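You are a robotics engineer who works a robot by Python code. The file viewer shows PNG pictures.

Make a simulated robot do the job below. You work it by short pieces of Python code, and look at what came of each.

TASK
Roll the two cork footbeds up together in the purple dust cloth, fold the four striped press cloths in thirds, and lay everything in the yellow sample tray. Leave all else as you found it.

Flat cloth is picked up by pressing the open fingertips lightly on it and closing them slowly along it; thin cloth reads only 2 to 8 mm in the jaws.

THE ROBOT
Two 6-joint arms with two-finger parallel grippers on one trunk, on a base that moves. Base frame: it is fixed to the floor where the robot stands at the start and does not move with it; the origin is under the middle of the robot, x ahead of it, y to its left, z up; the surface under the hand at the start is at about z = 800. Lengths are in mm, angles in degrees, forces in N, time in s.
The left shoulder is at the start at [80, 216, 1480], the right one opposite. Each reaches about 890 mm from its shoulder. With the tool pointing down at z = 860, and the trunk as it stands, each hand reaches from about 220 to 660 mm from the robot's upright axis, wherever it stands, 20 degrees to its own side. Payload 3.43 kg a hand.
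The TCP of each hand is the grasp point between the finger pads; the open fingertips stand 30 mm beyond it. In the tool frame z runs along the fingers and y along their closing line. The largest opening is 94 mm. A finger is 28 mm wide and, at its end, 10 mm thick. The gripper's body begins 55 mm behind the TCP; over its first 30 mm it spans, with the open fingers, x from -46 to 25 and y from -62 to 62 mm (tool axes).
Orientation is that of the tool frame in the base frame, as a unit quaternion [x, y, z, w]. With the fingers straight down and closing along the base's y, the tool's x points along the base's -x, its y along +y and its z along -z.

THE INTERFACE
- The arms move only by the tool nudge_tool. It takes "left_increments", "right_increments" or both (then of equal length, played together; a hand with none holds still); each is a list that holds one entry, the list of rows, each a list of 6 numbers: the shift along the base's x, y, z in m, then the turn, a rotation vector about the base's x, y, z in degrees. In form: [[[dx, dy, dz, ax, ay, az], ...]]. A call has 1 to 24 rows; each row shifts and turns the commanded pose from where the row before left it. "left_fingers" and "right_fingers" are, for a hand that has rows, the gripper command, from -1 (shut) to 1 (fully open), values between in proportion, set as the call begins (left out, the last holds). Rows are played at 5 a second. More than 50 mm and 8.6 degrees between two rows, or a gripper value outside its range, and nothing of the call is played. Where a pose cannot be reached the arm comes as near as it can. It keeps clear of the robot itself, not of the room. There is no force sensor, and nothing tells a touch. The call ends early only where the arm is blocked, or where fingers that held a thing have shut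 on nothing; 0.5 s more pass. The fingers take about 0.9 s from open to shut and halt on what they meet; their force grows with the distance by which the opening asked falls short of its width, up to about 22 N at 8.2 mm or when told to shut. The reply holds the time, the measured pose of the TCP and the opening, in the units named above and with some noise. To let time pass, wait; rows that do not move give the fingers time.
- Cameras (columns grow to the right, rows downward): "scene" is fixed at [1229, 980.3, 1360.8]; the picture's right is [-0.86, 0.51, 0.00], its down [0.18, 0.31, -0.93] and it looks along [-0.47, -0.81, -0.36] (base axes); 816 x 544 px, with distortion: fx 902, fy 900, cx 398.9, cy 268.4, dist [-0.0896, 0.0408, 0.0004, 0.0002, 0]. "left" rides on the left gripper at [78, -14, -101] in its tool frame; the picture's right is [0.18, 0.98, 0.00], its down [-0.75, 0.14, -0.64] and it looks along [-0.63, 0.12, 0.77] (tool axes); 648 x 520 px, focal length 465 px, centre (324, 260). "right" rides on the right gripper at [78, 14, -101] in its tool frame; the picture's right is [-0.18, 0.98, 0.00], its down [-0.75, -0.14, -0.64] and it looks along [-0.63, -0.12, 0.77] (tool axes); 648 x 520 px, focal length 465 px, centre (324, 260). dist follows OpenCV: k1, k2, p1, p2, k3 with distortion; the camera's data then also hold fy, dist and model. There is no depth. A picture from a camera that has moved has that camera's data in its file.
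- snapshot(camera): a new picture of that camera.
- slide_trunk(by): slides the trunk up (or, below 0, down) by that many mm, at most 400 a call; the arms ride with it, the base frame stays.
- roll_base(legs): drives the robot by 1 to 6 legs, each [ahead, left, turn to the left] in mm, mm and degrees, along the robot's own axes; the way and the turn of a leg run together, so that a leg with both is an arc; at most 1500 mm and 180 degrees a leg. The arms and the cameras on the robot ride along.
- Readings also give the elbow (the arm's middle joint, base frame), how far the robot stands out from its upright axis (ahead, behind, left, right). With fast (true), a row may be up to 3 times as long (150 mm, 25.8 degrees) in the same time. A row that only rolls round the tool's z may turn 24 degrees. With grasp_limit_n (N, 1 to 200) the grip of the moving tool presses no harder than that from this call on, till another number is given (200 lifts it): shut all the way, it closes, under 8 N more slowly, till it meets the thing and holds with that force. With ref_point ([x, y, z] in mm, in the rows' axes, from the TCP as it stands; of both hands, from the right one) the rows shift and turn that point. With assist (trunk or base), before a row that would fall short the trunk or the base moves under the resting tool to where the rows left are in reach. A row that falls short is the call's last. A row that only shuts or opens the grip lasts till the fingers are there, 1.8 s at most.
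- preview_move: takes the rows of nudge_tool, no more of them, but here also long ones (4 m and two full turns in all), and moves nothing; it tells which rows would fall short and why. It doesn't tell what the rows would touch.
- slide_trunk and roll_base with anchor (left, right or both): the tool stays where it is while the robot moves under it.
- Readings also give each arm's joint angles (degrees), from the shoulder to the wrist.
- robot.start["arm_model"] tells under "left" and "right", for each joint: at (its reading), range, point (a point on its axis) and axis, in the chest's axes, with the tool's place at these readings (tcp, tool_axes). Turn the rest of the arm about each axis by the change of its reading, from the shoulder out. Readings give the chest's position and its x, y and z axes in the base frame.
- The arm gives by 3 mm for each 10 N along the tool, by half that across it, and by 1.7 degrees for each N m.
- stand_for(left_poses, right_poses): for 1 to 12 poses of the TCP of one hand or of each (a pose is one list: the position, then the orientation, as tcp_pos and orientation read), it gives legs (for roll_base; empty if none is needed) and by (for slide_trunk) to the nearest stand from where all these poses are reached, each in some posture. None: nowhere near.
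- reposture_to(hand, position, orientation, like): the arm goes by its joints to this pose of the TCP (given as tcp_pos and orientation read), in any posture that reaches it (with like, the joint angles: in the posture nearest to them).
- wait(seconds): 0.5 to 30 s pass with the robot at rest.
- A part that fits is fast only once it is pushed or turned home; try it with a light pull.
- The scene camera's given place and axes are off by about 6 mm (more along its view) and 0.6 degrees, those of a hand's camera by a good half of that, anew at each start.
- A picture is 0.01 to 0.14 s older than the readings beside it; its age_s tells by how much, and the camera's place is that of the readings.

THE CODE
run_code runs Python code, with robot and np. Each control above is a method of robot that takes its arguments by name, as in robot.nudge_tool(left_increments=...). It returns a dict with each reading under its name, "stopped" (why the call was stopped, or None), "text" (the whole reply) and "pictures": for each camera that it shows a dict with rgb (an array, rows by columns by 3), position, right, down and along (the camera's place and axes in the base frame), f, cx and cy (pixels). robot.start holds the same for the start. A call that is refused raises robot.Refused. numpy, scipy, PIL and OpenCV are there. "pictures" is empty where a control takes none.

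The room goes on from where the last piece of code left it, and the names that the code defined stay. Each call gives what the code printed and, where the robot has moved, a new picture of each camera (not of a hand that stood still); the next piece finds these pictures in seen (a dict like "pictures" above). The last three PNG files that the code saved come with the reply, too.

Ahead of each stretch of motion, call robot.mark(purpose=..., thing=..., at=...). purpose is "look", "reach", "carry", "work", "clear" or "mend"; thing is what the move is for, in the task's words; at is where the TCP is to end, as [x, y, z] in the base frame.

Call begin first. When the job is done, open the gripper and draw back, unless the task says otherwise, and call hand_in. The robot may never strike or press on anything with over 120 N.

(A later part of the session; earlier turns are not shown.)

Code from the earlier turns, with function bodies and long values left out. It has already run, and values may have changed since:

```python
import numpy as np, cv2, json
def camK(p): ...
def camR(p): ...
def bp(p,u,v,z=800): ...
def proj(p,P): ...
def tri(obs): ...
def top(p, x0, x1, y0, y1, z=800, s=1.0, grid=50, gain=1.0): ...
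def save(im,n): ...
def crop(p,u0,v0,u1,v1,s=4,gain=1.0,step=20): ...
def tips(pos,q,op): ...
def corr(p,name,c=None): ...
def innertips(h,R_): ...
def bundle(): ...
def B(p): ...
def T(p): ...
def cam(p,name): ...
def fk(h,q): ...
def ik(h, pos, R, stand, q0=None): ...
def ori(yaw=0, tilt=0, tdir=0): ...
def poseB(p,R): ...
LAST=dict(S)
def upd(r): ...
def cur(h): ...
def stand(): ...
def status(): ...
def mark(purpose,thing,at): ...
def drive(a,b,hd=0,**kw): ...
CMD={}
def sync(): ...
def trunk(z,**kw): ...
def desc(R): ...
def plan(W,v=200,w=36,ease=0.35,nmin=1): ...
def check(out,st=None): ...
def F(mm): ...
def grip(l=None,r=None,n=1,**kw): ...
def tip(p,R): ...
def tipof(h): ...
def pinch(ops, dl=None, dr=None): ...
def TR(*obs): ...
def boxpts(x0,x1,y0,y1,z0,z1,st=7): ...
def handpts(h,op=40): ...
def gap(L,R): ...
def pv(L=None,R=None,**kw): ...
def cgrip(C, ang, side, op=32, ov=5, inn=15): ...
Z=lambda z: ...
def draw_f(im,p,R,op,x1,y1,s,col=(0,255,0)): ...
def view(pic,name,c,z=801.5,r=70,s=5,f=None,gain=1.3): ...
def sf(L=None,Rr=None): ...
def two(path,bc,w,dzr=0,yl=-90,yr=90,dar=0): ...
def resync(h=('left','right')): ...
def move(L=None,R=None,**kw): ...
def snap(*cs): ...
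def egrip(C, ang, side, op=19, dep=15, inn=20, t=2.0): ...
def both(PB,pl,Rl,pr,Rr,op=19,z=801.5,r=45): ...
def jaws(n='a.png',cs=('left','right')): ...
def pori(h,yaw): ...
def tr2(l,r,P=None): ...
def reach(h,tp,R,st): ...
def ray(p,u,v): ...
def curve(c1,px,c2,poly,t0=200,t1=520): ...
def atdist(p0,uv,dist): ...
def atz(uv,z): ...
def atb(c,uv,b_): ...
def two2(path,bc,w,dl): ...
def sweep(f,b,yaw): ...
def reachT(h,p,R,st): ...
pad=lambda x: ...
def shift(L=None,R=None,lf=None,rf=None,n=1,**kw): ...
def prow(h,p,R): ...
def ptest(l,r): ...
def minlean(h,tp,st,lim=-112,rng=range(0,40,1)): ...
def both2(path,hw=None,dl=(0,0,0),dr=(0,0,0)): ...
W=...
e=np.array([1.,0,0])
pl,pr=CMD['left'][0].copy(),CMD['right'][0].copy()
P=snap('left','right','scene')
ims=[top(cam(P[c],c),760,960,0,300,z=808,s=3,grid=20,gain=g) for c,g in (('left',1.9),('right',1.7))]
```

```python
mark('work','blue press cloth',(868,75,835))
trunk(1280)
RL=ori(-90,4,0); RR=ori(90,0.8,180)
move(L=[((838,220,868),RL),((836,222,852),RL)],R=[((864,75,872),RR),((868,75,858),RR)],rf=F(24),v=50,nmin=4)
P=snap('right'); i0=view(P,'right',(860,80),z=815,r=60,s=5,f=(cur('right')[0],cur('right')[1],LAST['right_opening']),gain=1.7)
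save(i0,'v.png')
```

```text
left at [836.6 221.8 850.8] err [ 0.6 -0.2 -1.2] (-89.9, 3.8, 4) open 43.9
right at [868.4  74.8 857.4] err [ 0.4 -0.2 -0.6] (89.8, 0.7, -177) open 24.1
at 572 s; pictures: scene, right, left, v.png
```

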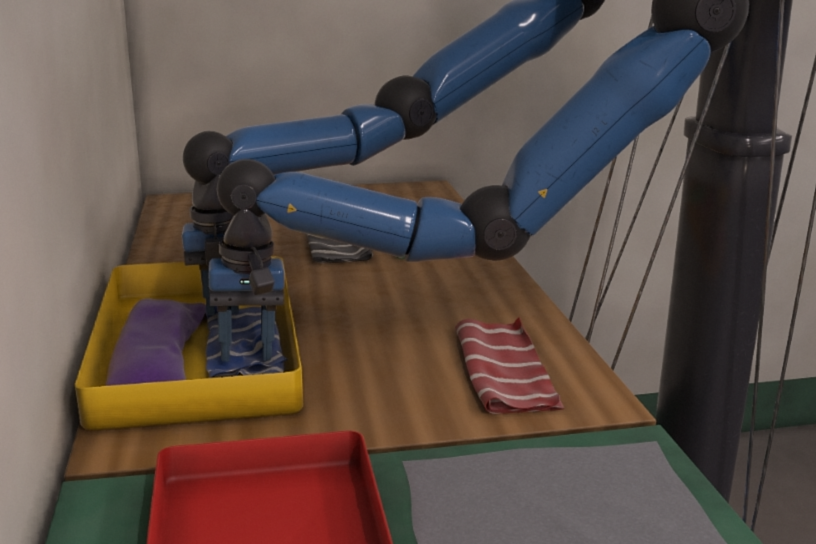

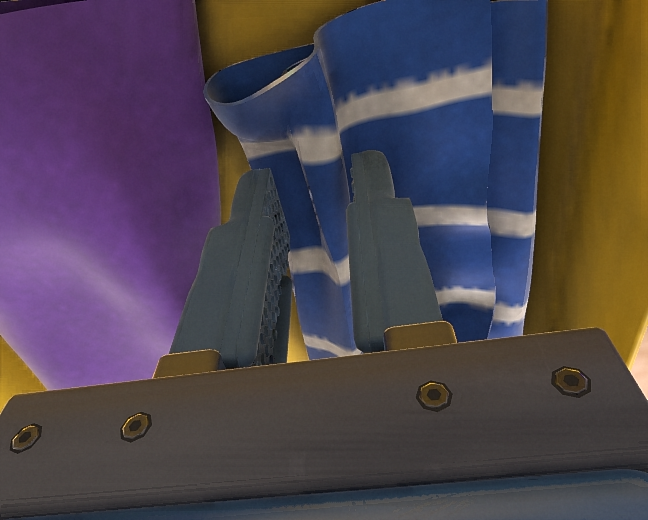

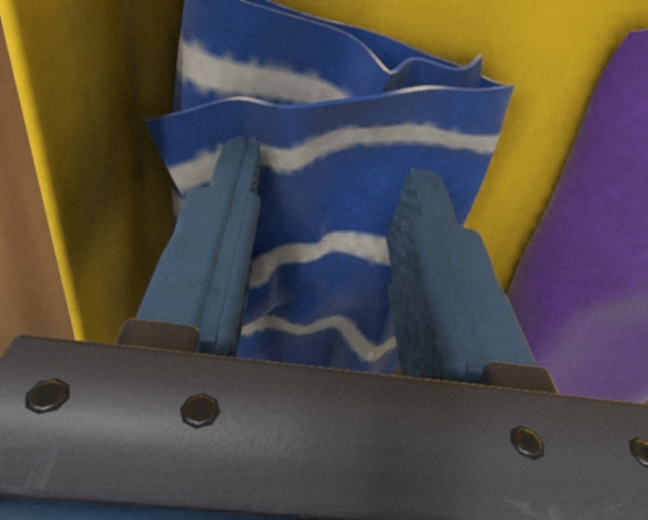

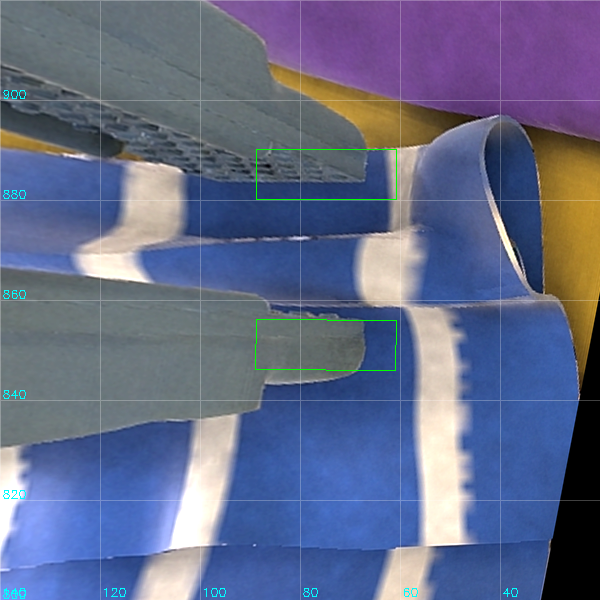

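```python
move(L=[((836,222,838),None)],R=[((867.5,76,834.8),None)],v=40)
shift(L=[0,8,0],R=[0,0,0],rf=F(37),n=2)
shift(L=[0,8,0],R=[0,0,0],rf=F(50),n=2)
print(status())
mark('clear','blue press cloth',(830,145,905))
pl,pr=CMD['left'][0].copy(),CMD['right'][0].copy()
move(L=[(pl+[0,0,25],None),(pl+[0,0,62],ori(-90,3,0))],R=[(pr+[0,0,25],None),(pr+[-20,0,65],ori(90,3,0))],v=[60,110])
P=snap('left','right','scene')
save(crop(P['scene'],170,280,310,390,s=7.5,gain=1.9),'a.png')
ims=[top(cam(P[c],c),760,960,0,300,z=808,s=3,grid=20,gain=g) for c,g in (('left',1.9),('right',1.7))]
save(np.vstack(ims[:2]),'v.png')
```

```text
left at [836.4 221.6 838.9] err [ 0.4 -0.4  0.9] (-89.9, 3.9, 3) open 43.6
right at [867.9  75.9 836.8] err [ 0.4 -0.1  2. ] (89.8, 0.6, -162) open 24.1
left [836.9 236.2 838.9] (-89.8, 3.9, 2) open 43.9 q [-6.1, 35.2, 0.0, 68.4, -0.4, -99.9, -83.8]
right [868.2  76.3 836.7] (89.8, 0.3, -170) open 49.3 q [-19.6, 57.3, 0.0, 26.1, 0.0, -83.7, -70.4]
stand [ 189.9   80.1    0.2 1279.6] clock 575.2
None
left at [837.1 238.6 898.8] err [ 1.1  0.6 -1.2] (-89.8, 3.0, -3) open 43.9
right at [847.9  76.  899.4] err [ 0.4  0.  -0.4] (89.9, 3.1, -2) open 49.7
at 577 s; pictures: scene, right, left, a.png, v.png
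```

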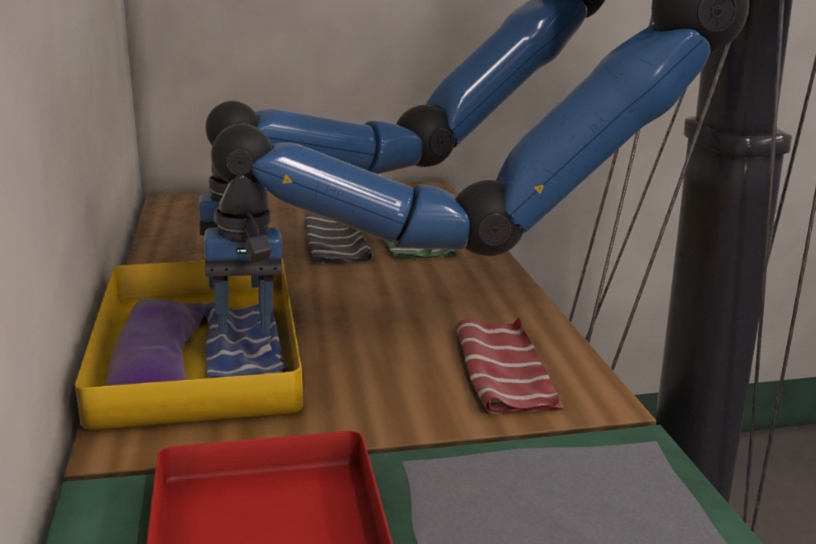

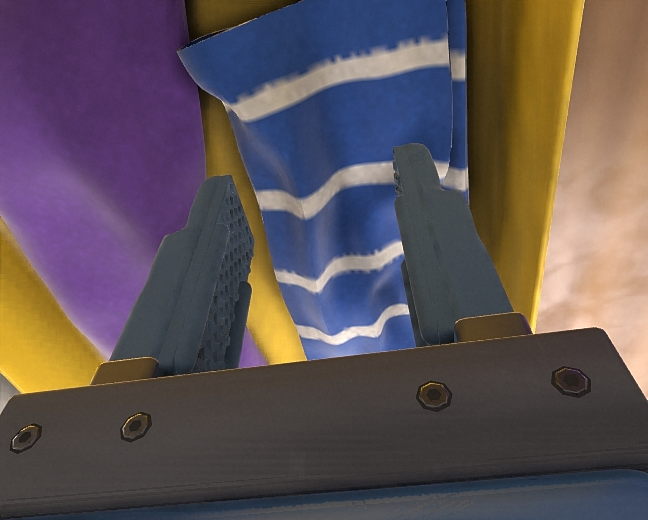

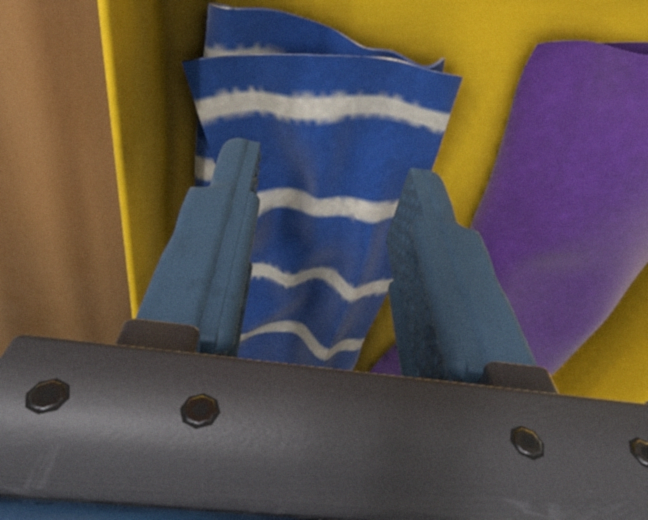

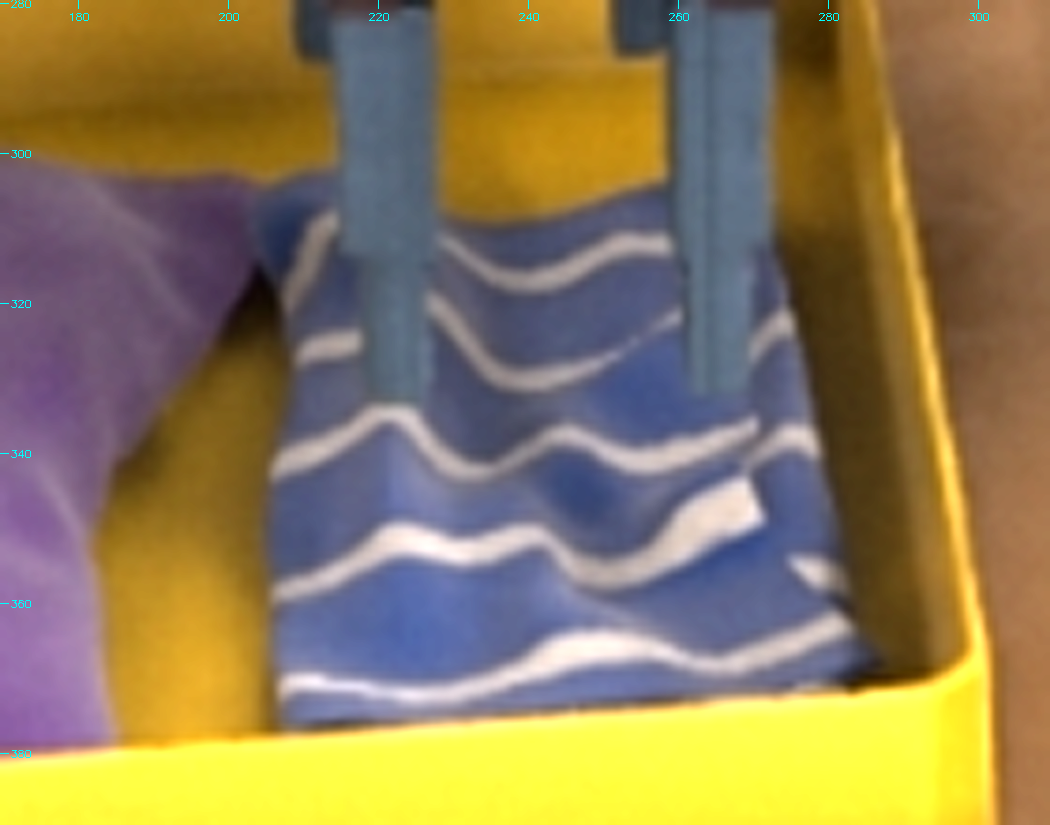

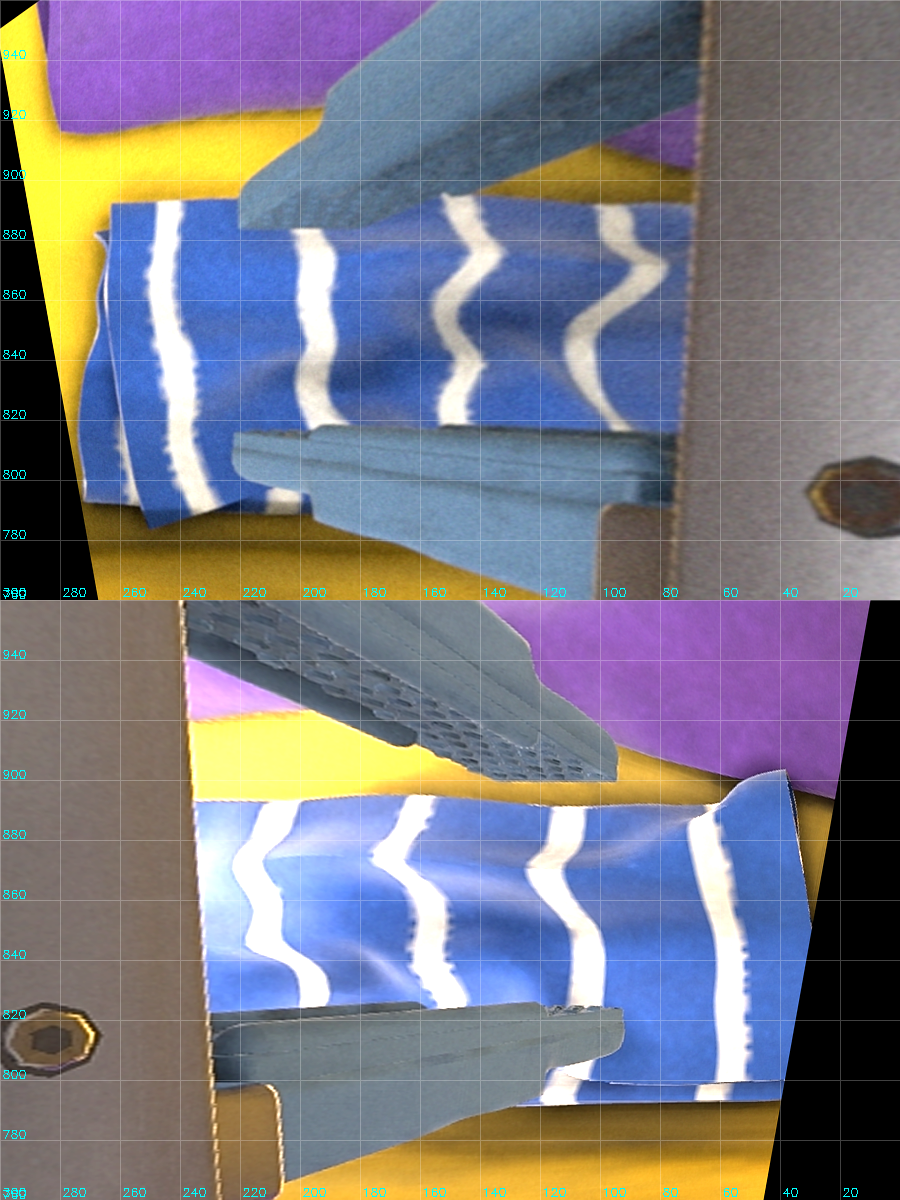

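```python
mark('reach','red press cloth',(515,275,830))
trunk(1375)
W=dict(L=[tip([740,275,935],ori(-92,9,0)),tip([600,325,880],ori(-94,4,0)),tip([520,347,848],ori(-95,0,0))],
       R=[tip([740,125,935],ori(88,9,0)),tip([590,180,880],ori(86,4,0)),tip([508,204,848],ori(85,0,0))])
pv(**W,v=190); move(**W,lf=F(41.5),rf=F(41.5),v=190)
sync()
P=snap('left','right','scene')
a=view(P,'left',(500,345),z=806,r=75,s=5,f=(cur('left')[0],cur('left')[1],LAST['left_opening']),gain=1.6)
b=view(P,'right',(485,205),z=806,r=75,s=5,f=(cur('right')[0],cur('right')[1],LAST['right_opening']))
save(np.hstack([a,b]),'v.png'); save(crop(P['scene'],440,300,580,430,s=7.5,gain=1.7),'a.png'); print(status())
```

```text
rows 12 gaps [62, 60, 57, 53, 50, 48, 47, 46, 45, 45, 44, 43, 43] 43
min b {'left': 188, 'right': -25}
every row is in reach
left at [519.9 346.3 879.1] err [-0.1 -0.7  1.1] (-95.3, 0.3, 7) open 40.7
right at [507.  203.6 878.6] err [-1.  -0.4  0.6] (85.1, 0.1, -38) open 41.8
left [519.9 346.3 879.1] (-95.3, 0.3, 7) open 40.7 q [11.5, -15.2, 0.0, 124.4, 0.0, -108.7, -106.7]
right [507.  203.6 878.6] (85.1, 0.1, -38) open 41.8 q [-55.2, 9.9, 0.0, 97.5, -0.1, -107.3, -30.1]
stand [ 190.7   80.6    0.2 1374.6] clock 581.5
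None
at 582 s; pictures: scene, right, left, v.png, a.png
```

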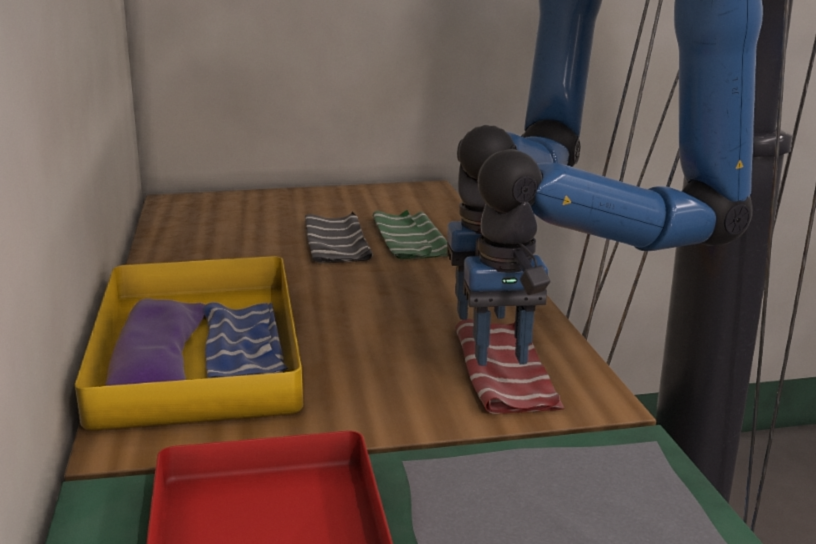

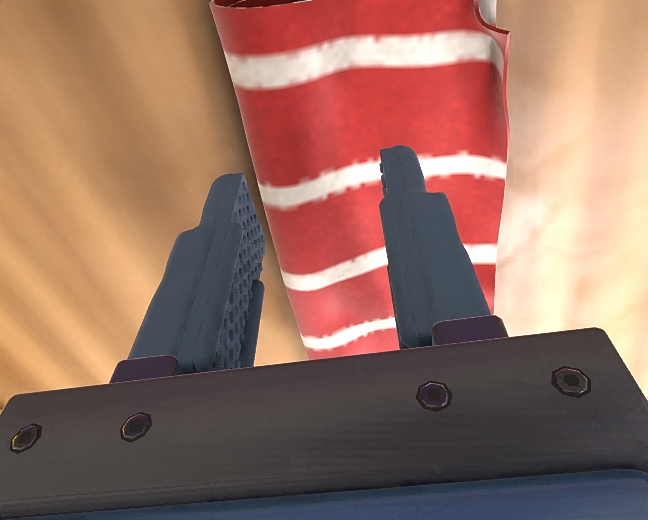

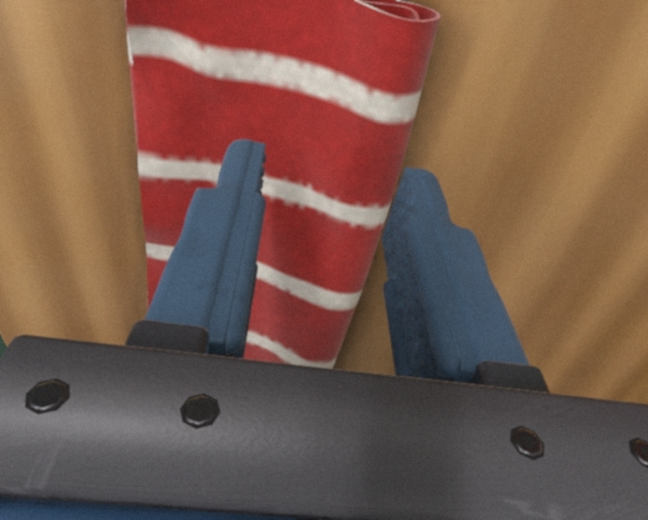

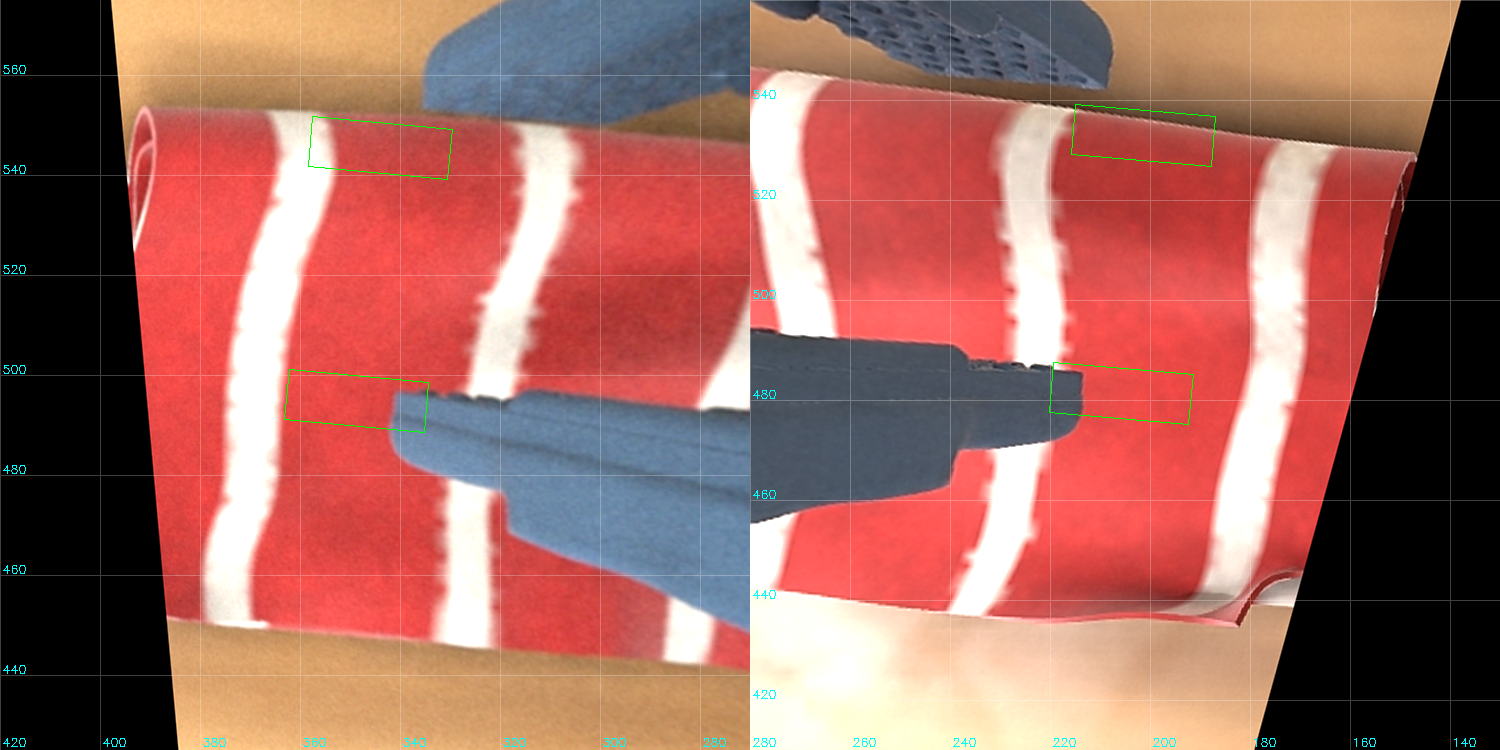

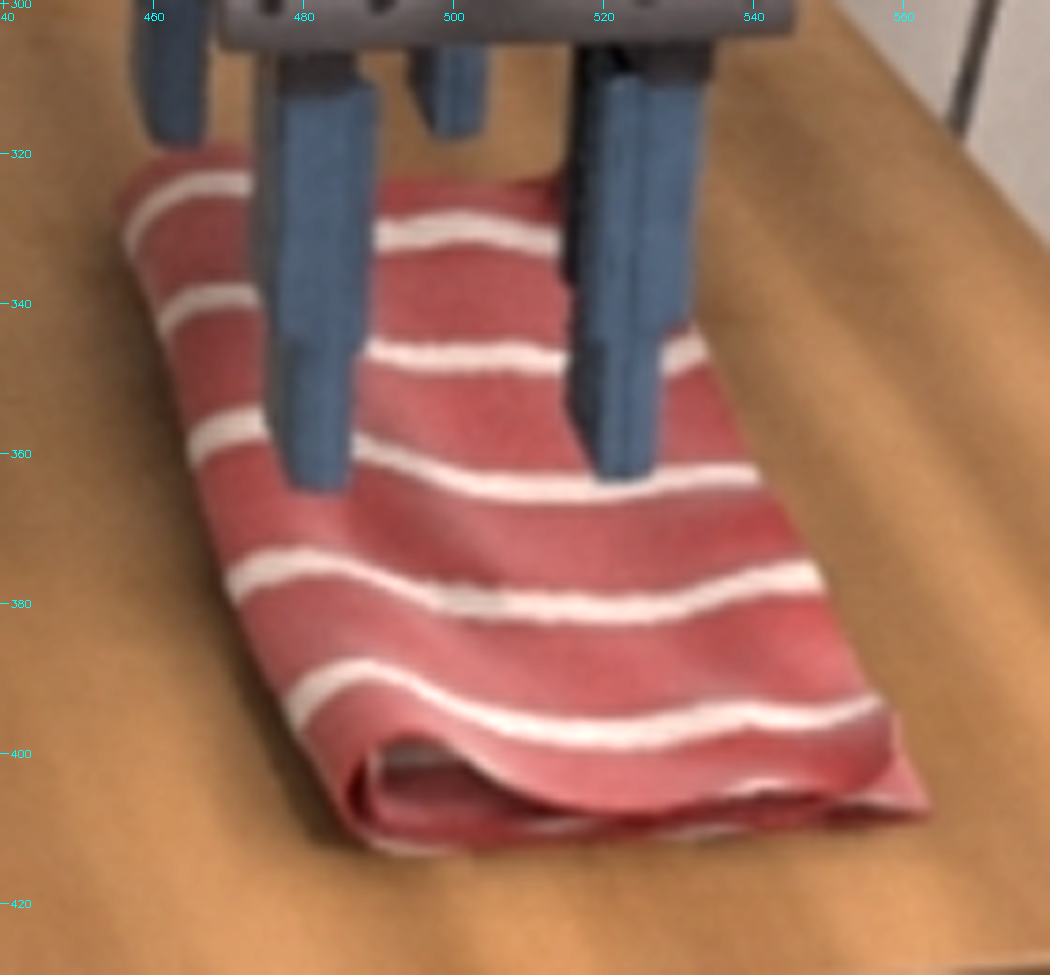

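```python
RL=ori(-94.5,1.0,180); RR=ori(83.5,1.0,180)
nl=np.array([0.997,-0.078,0]); nr=np.array([0.994,-0.113,0])
CL=np.array([551.5,346,0]); CR=np.array([536.5,204,0])
def kp(C,n,off,z,R,op=41.3): return tip(C+n*(off-op/2)+[0,0,z],R)
move(L=[kp(CL,nl,-26,830,RL),kp(CL,nl,-21,818,RL),kp(CL,nl,-7,810,RL),kp(CL,nl,4,806,RL)],
     R=[kp(CR,nr,-26,830,RR),kp(CR,nr,-21,818,RR),kp(CR,nr,-7,810,RR),kp(CR,nr,4,806,RR)],v=[70,45,35,30])
P=snap('left','right','scene')
a=view(P,'left',(520,345),z=805,r=60,s=6,f=(cur('left')[0],cur('left')[1],LAST['left_opening']),gain=1.6)
b=view(P,'right',(505,200),z=805,r=60,s=6,f=(cur('right')[0],cur('right')[1],LAST['right_opening']))
save(np.hstack([a,b]),'v.png'); save(crop(P['scene'],440,300,580,430,s=7.5,gain=1.7),'a.png')
```

```text
left at [535.1 347.1 836.4] err [-0.4 -0.2  0.4] (-94.7, 1.3, 169) open 40.7
right at [520.5 206.1 837.1] err [-0.   0.2  1.1] (83.4, 0.7, 160) open 41.8
at 584 s; pictures: scene, right, left, v.png, a.png
```

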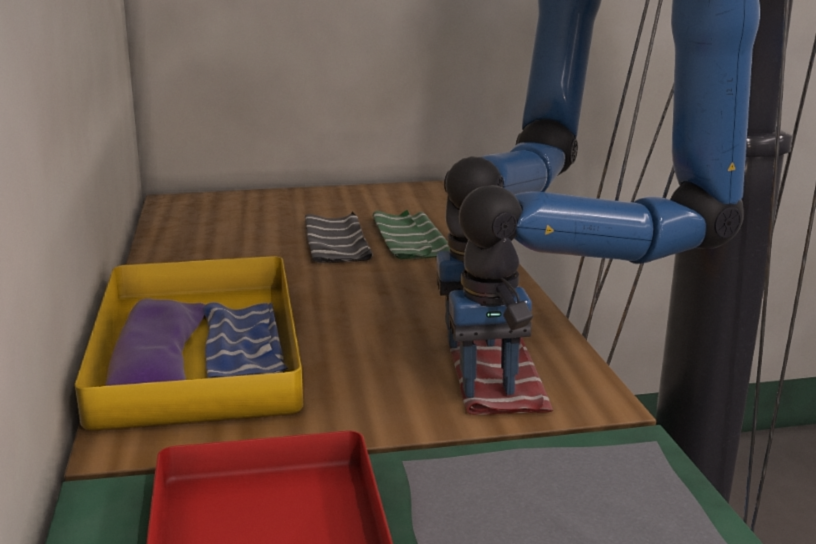

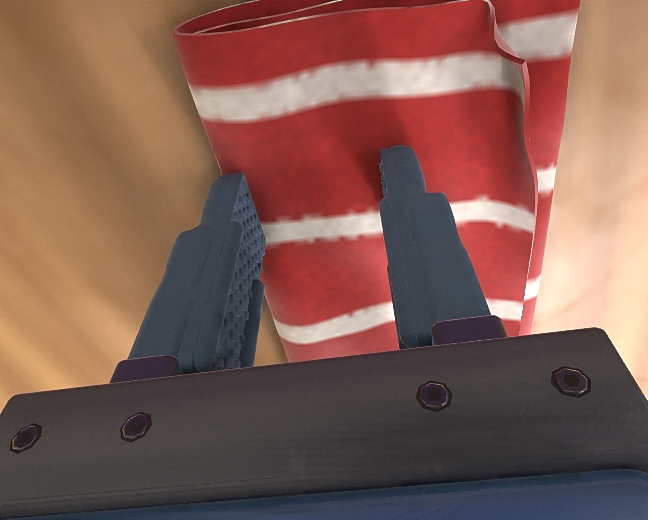

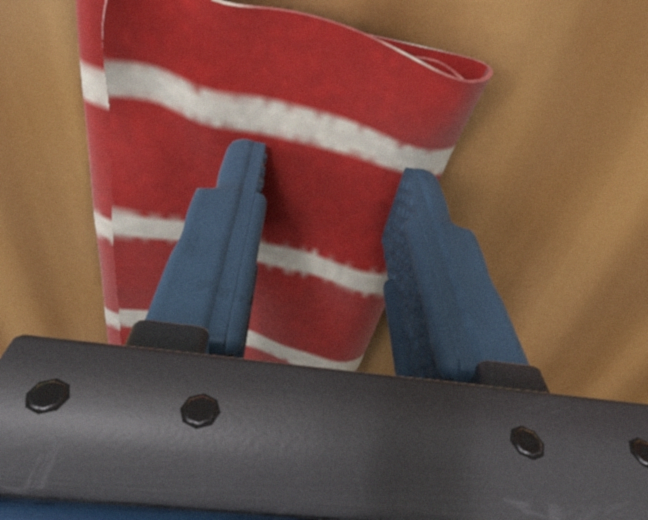

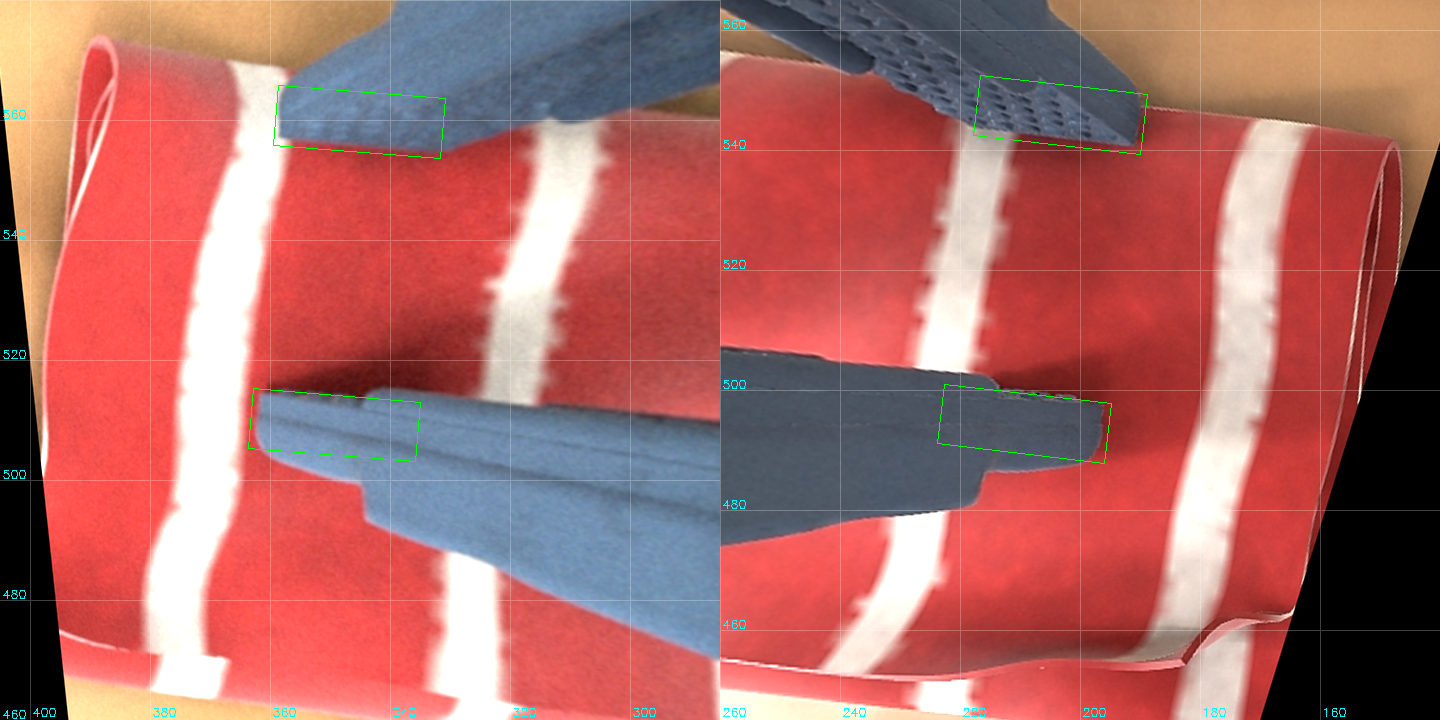

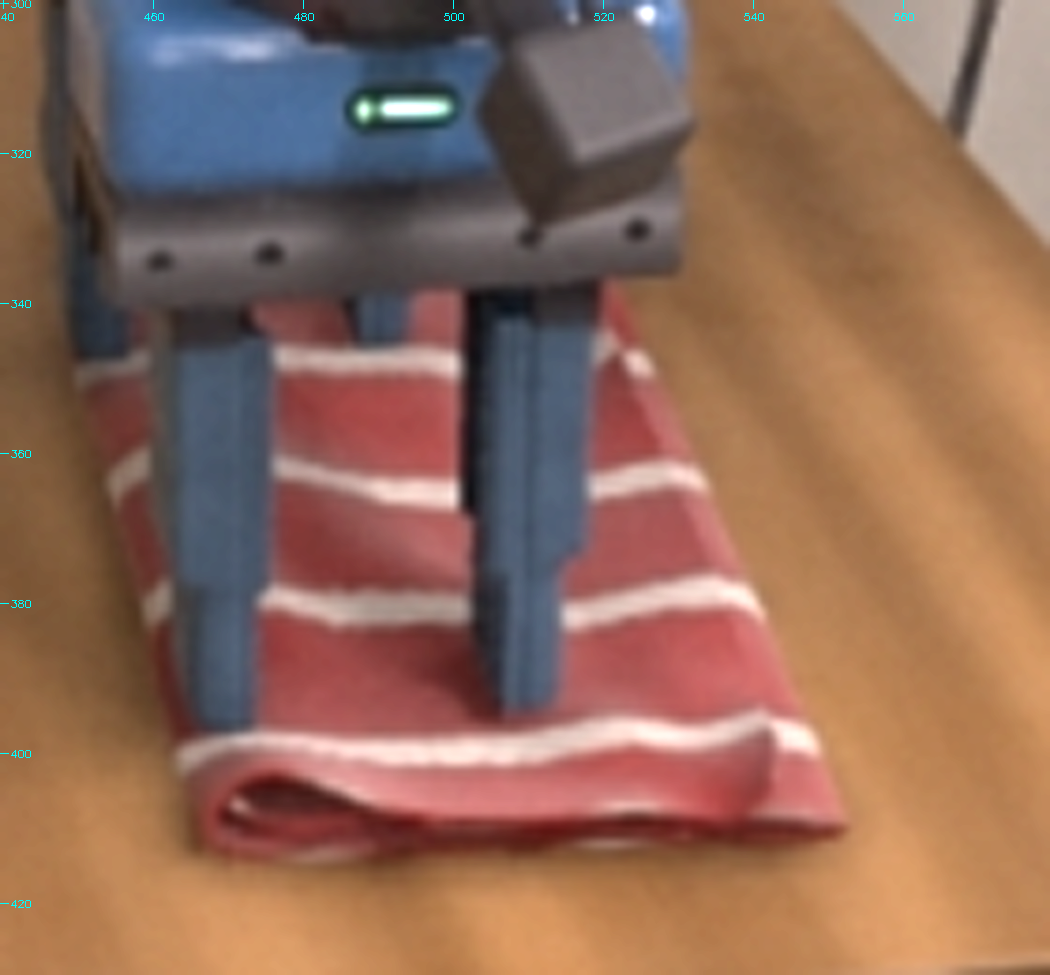

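```python
mark('reach','red press cloth',(512,276,831))
pl,pr=CMD['left'][0].copy(),CMD['right'][0].copy()
move(L=[(pl+nl*1.5+[0,0,-5.8],None)],R=[(pr+nr*1+[0,0,-6.2],None)],v=25)
pinch([41.5,32,23],-nl,-nr)
P=snap('left','right'); i0=np.hstack([crop(P[c],130,0,530,330,s=2,gain=1.5 if c=='left' else 1.15) for c in ('left','right')])
pinch([23,14],-nl,-nr)
P=snap('left','right','scene')
save(np.vstack([i0,np.hstack([crop(P[c],130,0,530,330,s=2,gain=1.5 if c=='left' else 1.15) for c in ('left','right')])]),'v.png')
save(crop(P['scene'],455,350,565,425,s=10,gain=1.8),'a.png'); print(status())
```

```text
left at [535.7 346.8 834.7] err [-1.2 -0.4  4.5] (-94.6, 0.9, 157) open 40.3
right at [521.2 206.2 834.7] err [-0.3  0.5  4.9] (83.4, 0.5, 142) open 41.4
open 31.0 32.0; open 21.6 22.3; 
open 14.0 13.3; 
left [523.9 348.2 834.4] (-94.5, 0.7, 143) open 14.0 q [11.4, -15.0, 0.0, 116.0, -0.5, -101.4, -105.9]
right [509.3 207.7 834.2] (83.3, 0.7, 132) open 13.3 q [-54.8, 9.9, 0.0, 89.5, 0.7, -99.2, -28.5]
stand [ 189.9   79.7    0.2 1374.6] clock 587.6
None
at 588 s; pictures: scene, right, left, v.png, a.png
```

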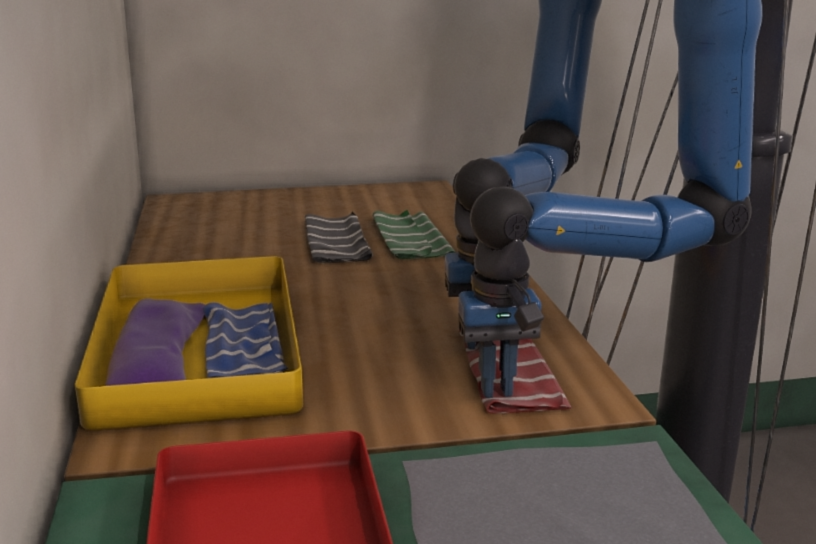

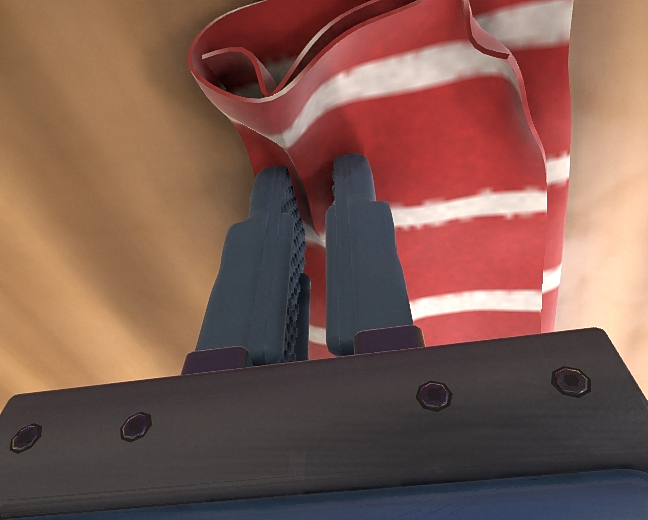

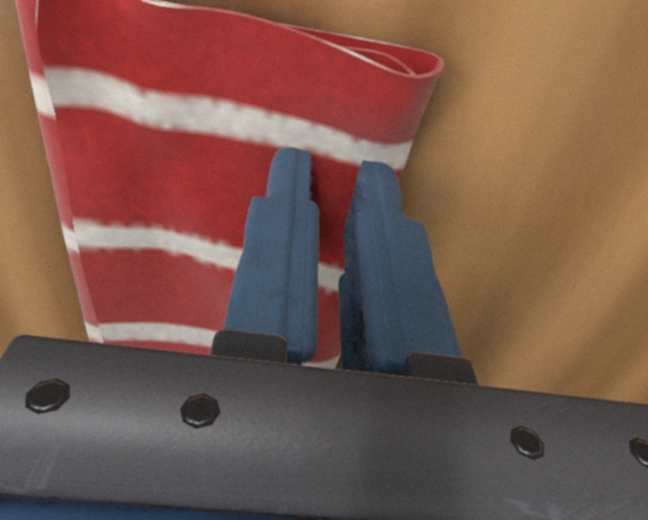

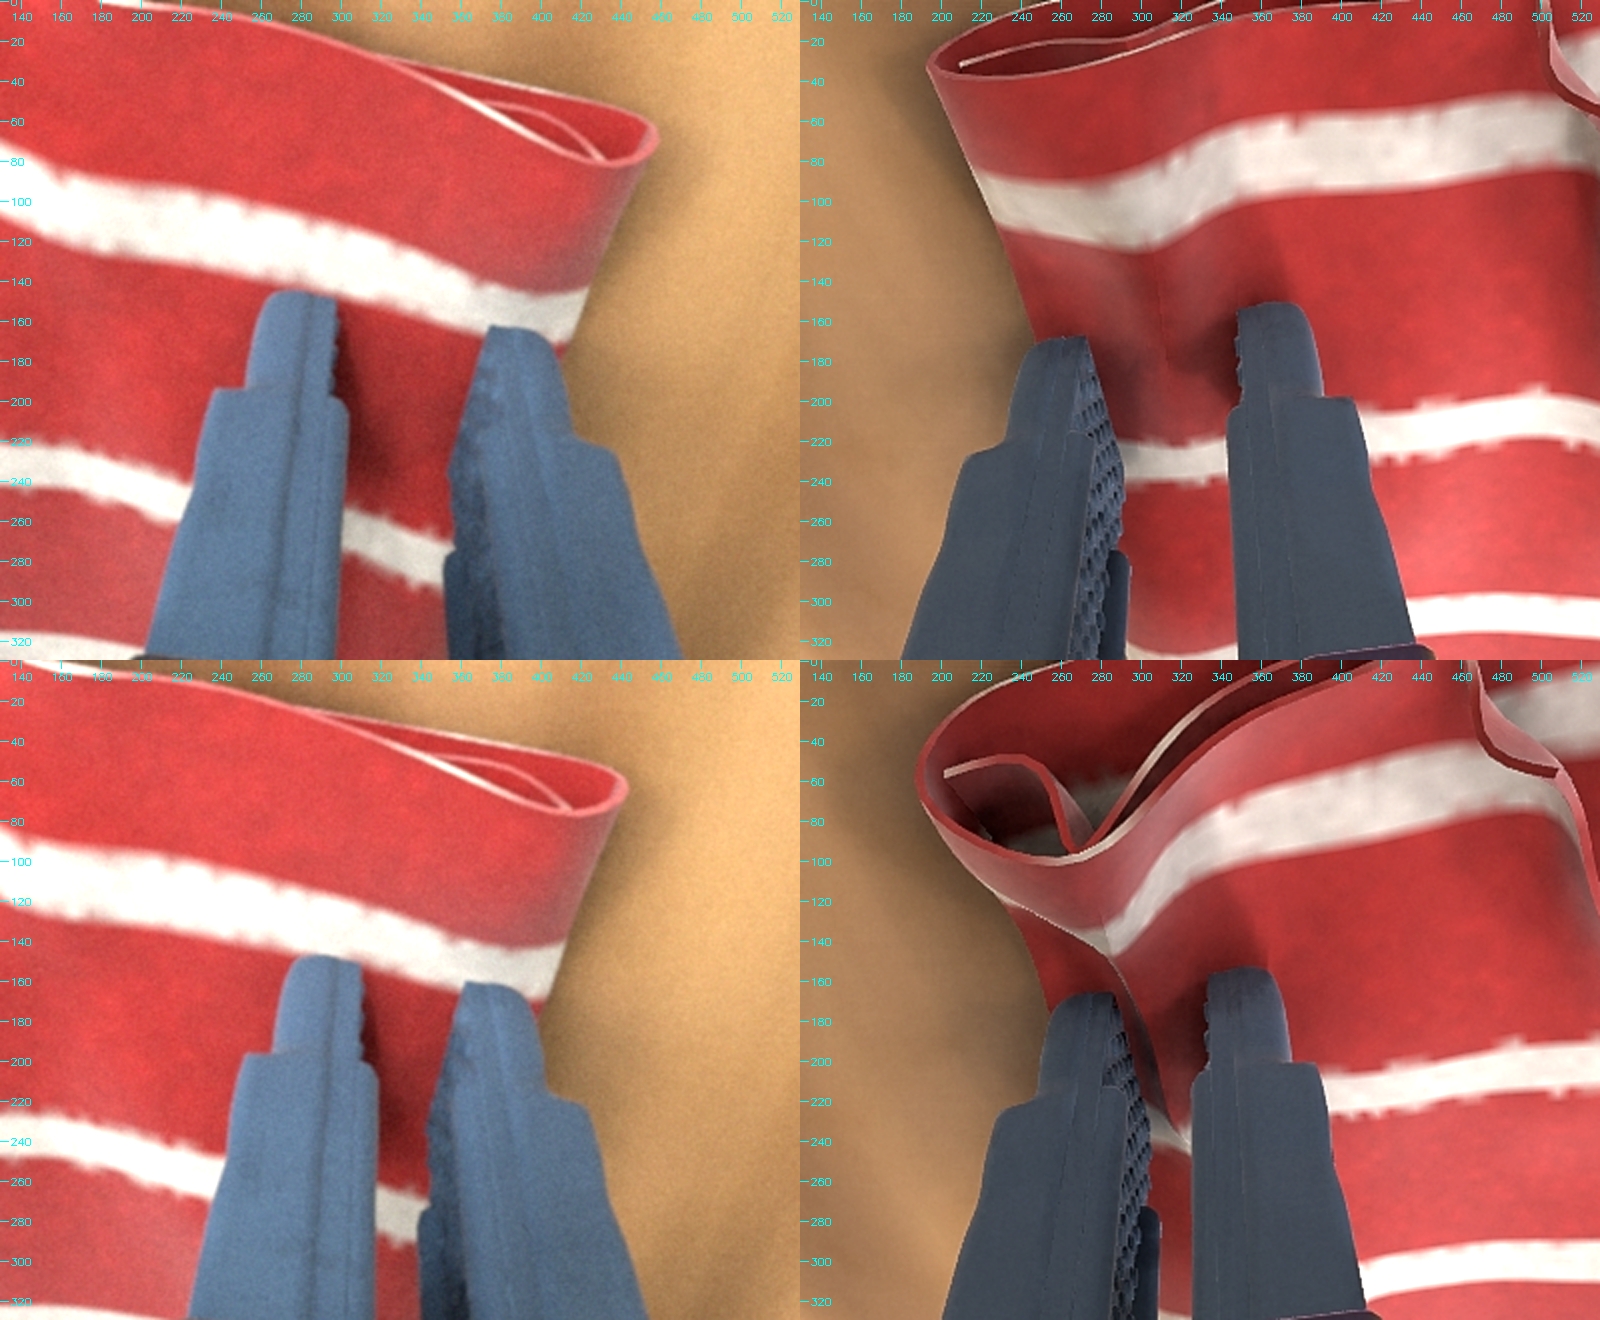

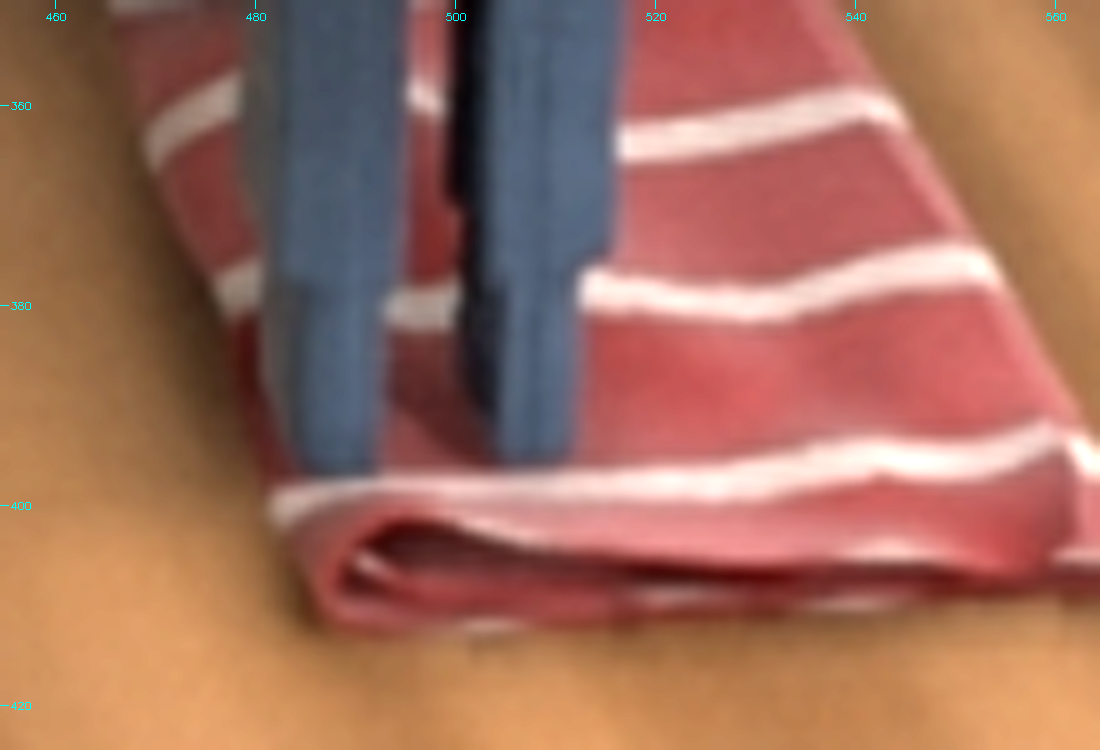

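```python
mark('mend','red press cloth',(497,276,831))
shift(L=-nl*6.8+[0,0,1.2],R=-nr*6.8+[0,0,1.4],lf=F(28),rf=F(28),n=2)
pl,pr=CMD['left'][0].copy(),CMD['right'][0].copy()
RL=ori(-94.5,1.8,-4); RR=ori(83.5,1.6,-6)
move(L=[(pl-nl*8.4,RL)],R=[(pr-nr*8.2,RR)],lf=F(42),rf=F(42),v=25,nmin=3)
P=snap('left','right'); i0=np.hstack([crop(P[c],130,0,530,330,s=2,gain=1.5 if c=='left' else 1.15) for c in ('left','right')])
pinch([42,32,23],-nl,-nr)
P=snap('left','right','scene')
save(np.vstack([i0,np.hstack([crop(P[c],130,0,530,330,s=2,gain=1.5 if c=='left' else 1.15) for c in ('left','right')])]),'v.png')
save(crop(P['scene'],475,350,595,425,s=10,gain=1.8),'a.png'); print(status())
```

```text
left at [508.4 349.2 834. ] err [ 0.3 -0.3  2.6] (-94.5, 1.9, 5) open 41.8
right at [497.2 209.4 833.9] err [4.3 0.4 2.7] (83.4, 1.1, 11) open 42.5
NOTE right off by [4.3 0.4 2.7] clock: 589.8
left_tcp_pos: [596.6, 156.3, 834.0]
left_orientation: [0.84, 0.542, 0.011, 0.012]
left_opening: 41.8
left_joint angles: [13.0, -18.8, 0.0, 118.9, 0.3, -98.3, -107.3]
left_elbow: [274.0, 197.0, 1020.0]
right_tcp_pos: [538.7, 28.6, 833.9]
right_orientation: [-0.527, 0.85, -0.006, 0.007]
r
open 32.4 29.9; open 23.0 22.0; 
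left [499.2 349.9 833.9] (-94.4, 1.7, 0) open 23.0 q [13.8, -20.2, 0.0, 119.9, 0.5, -98.1, -108.1]
right [496.9 208.9 834. ] (83.3, 1.1, -2) open 22.0 q [-57.2, 8.7, 0.0, 91.0, -0.9, -99.2, -26.4]
stand [ 190.3   80.1    0.2 1374.6] clock 591.8
None
at 592 s; pictures: scene, right, left, v.png, a.png
```

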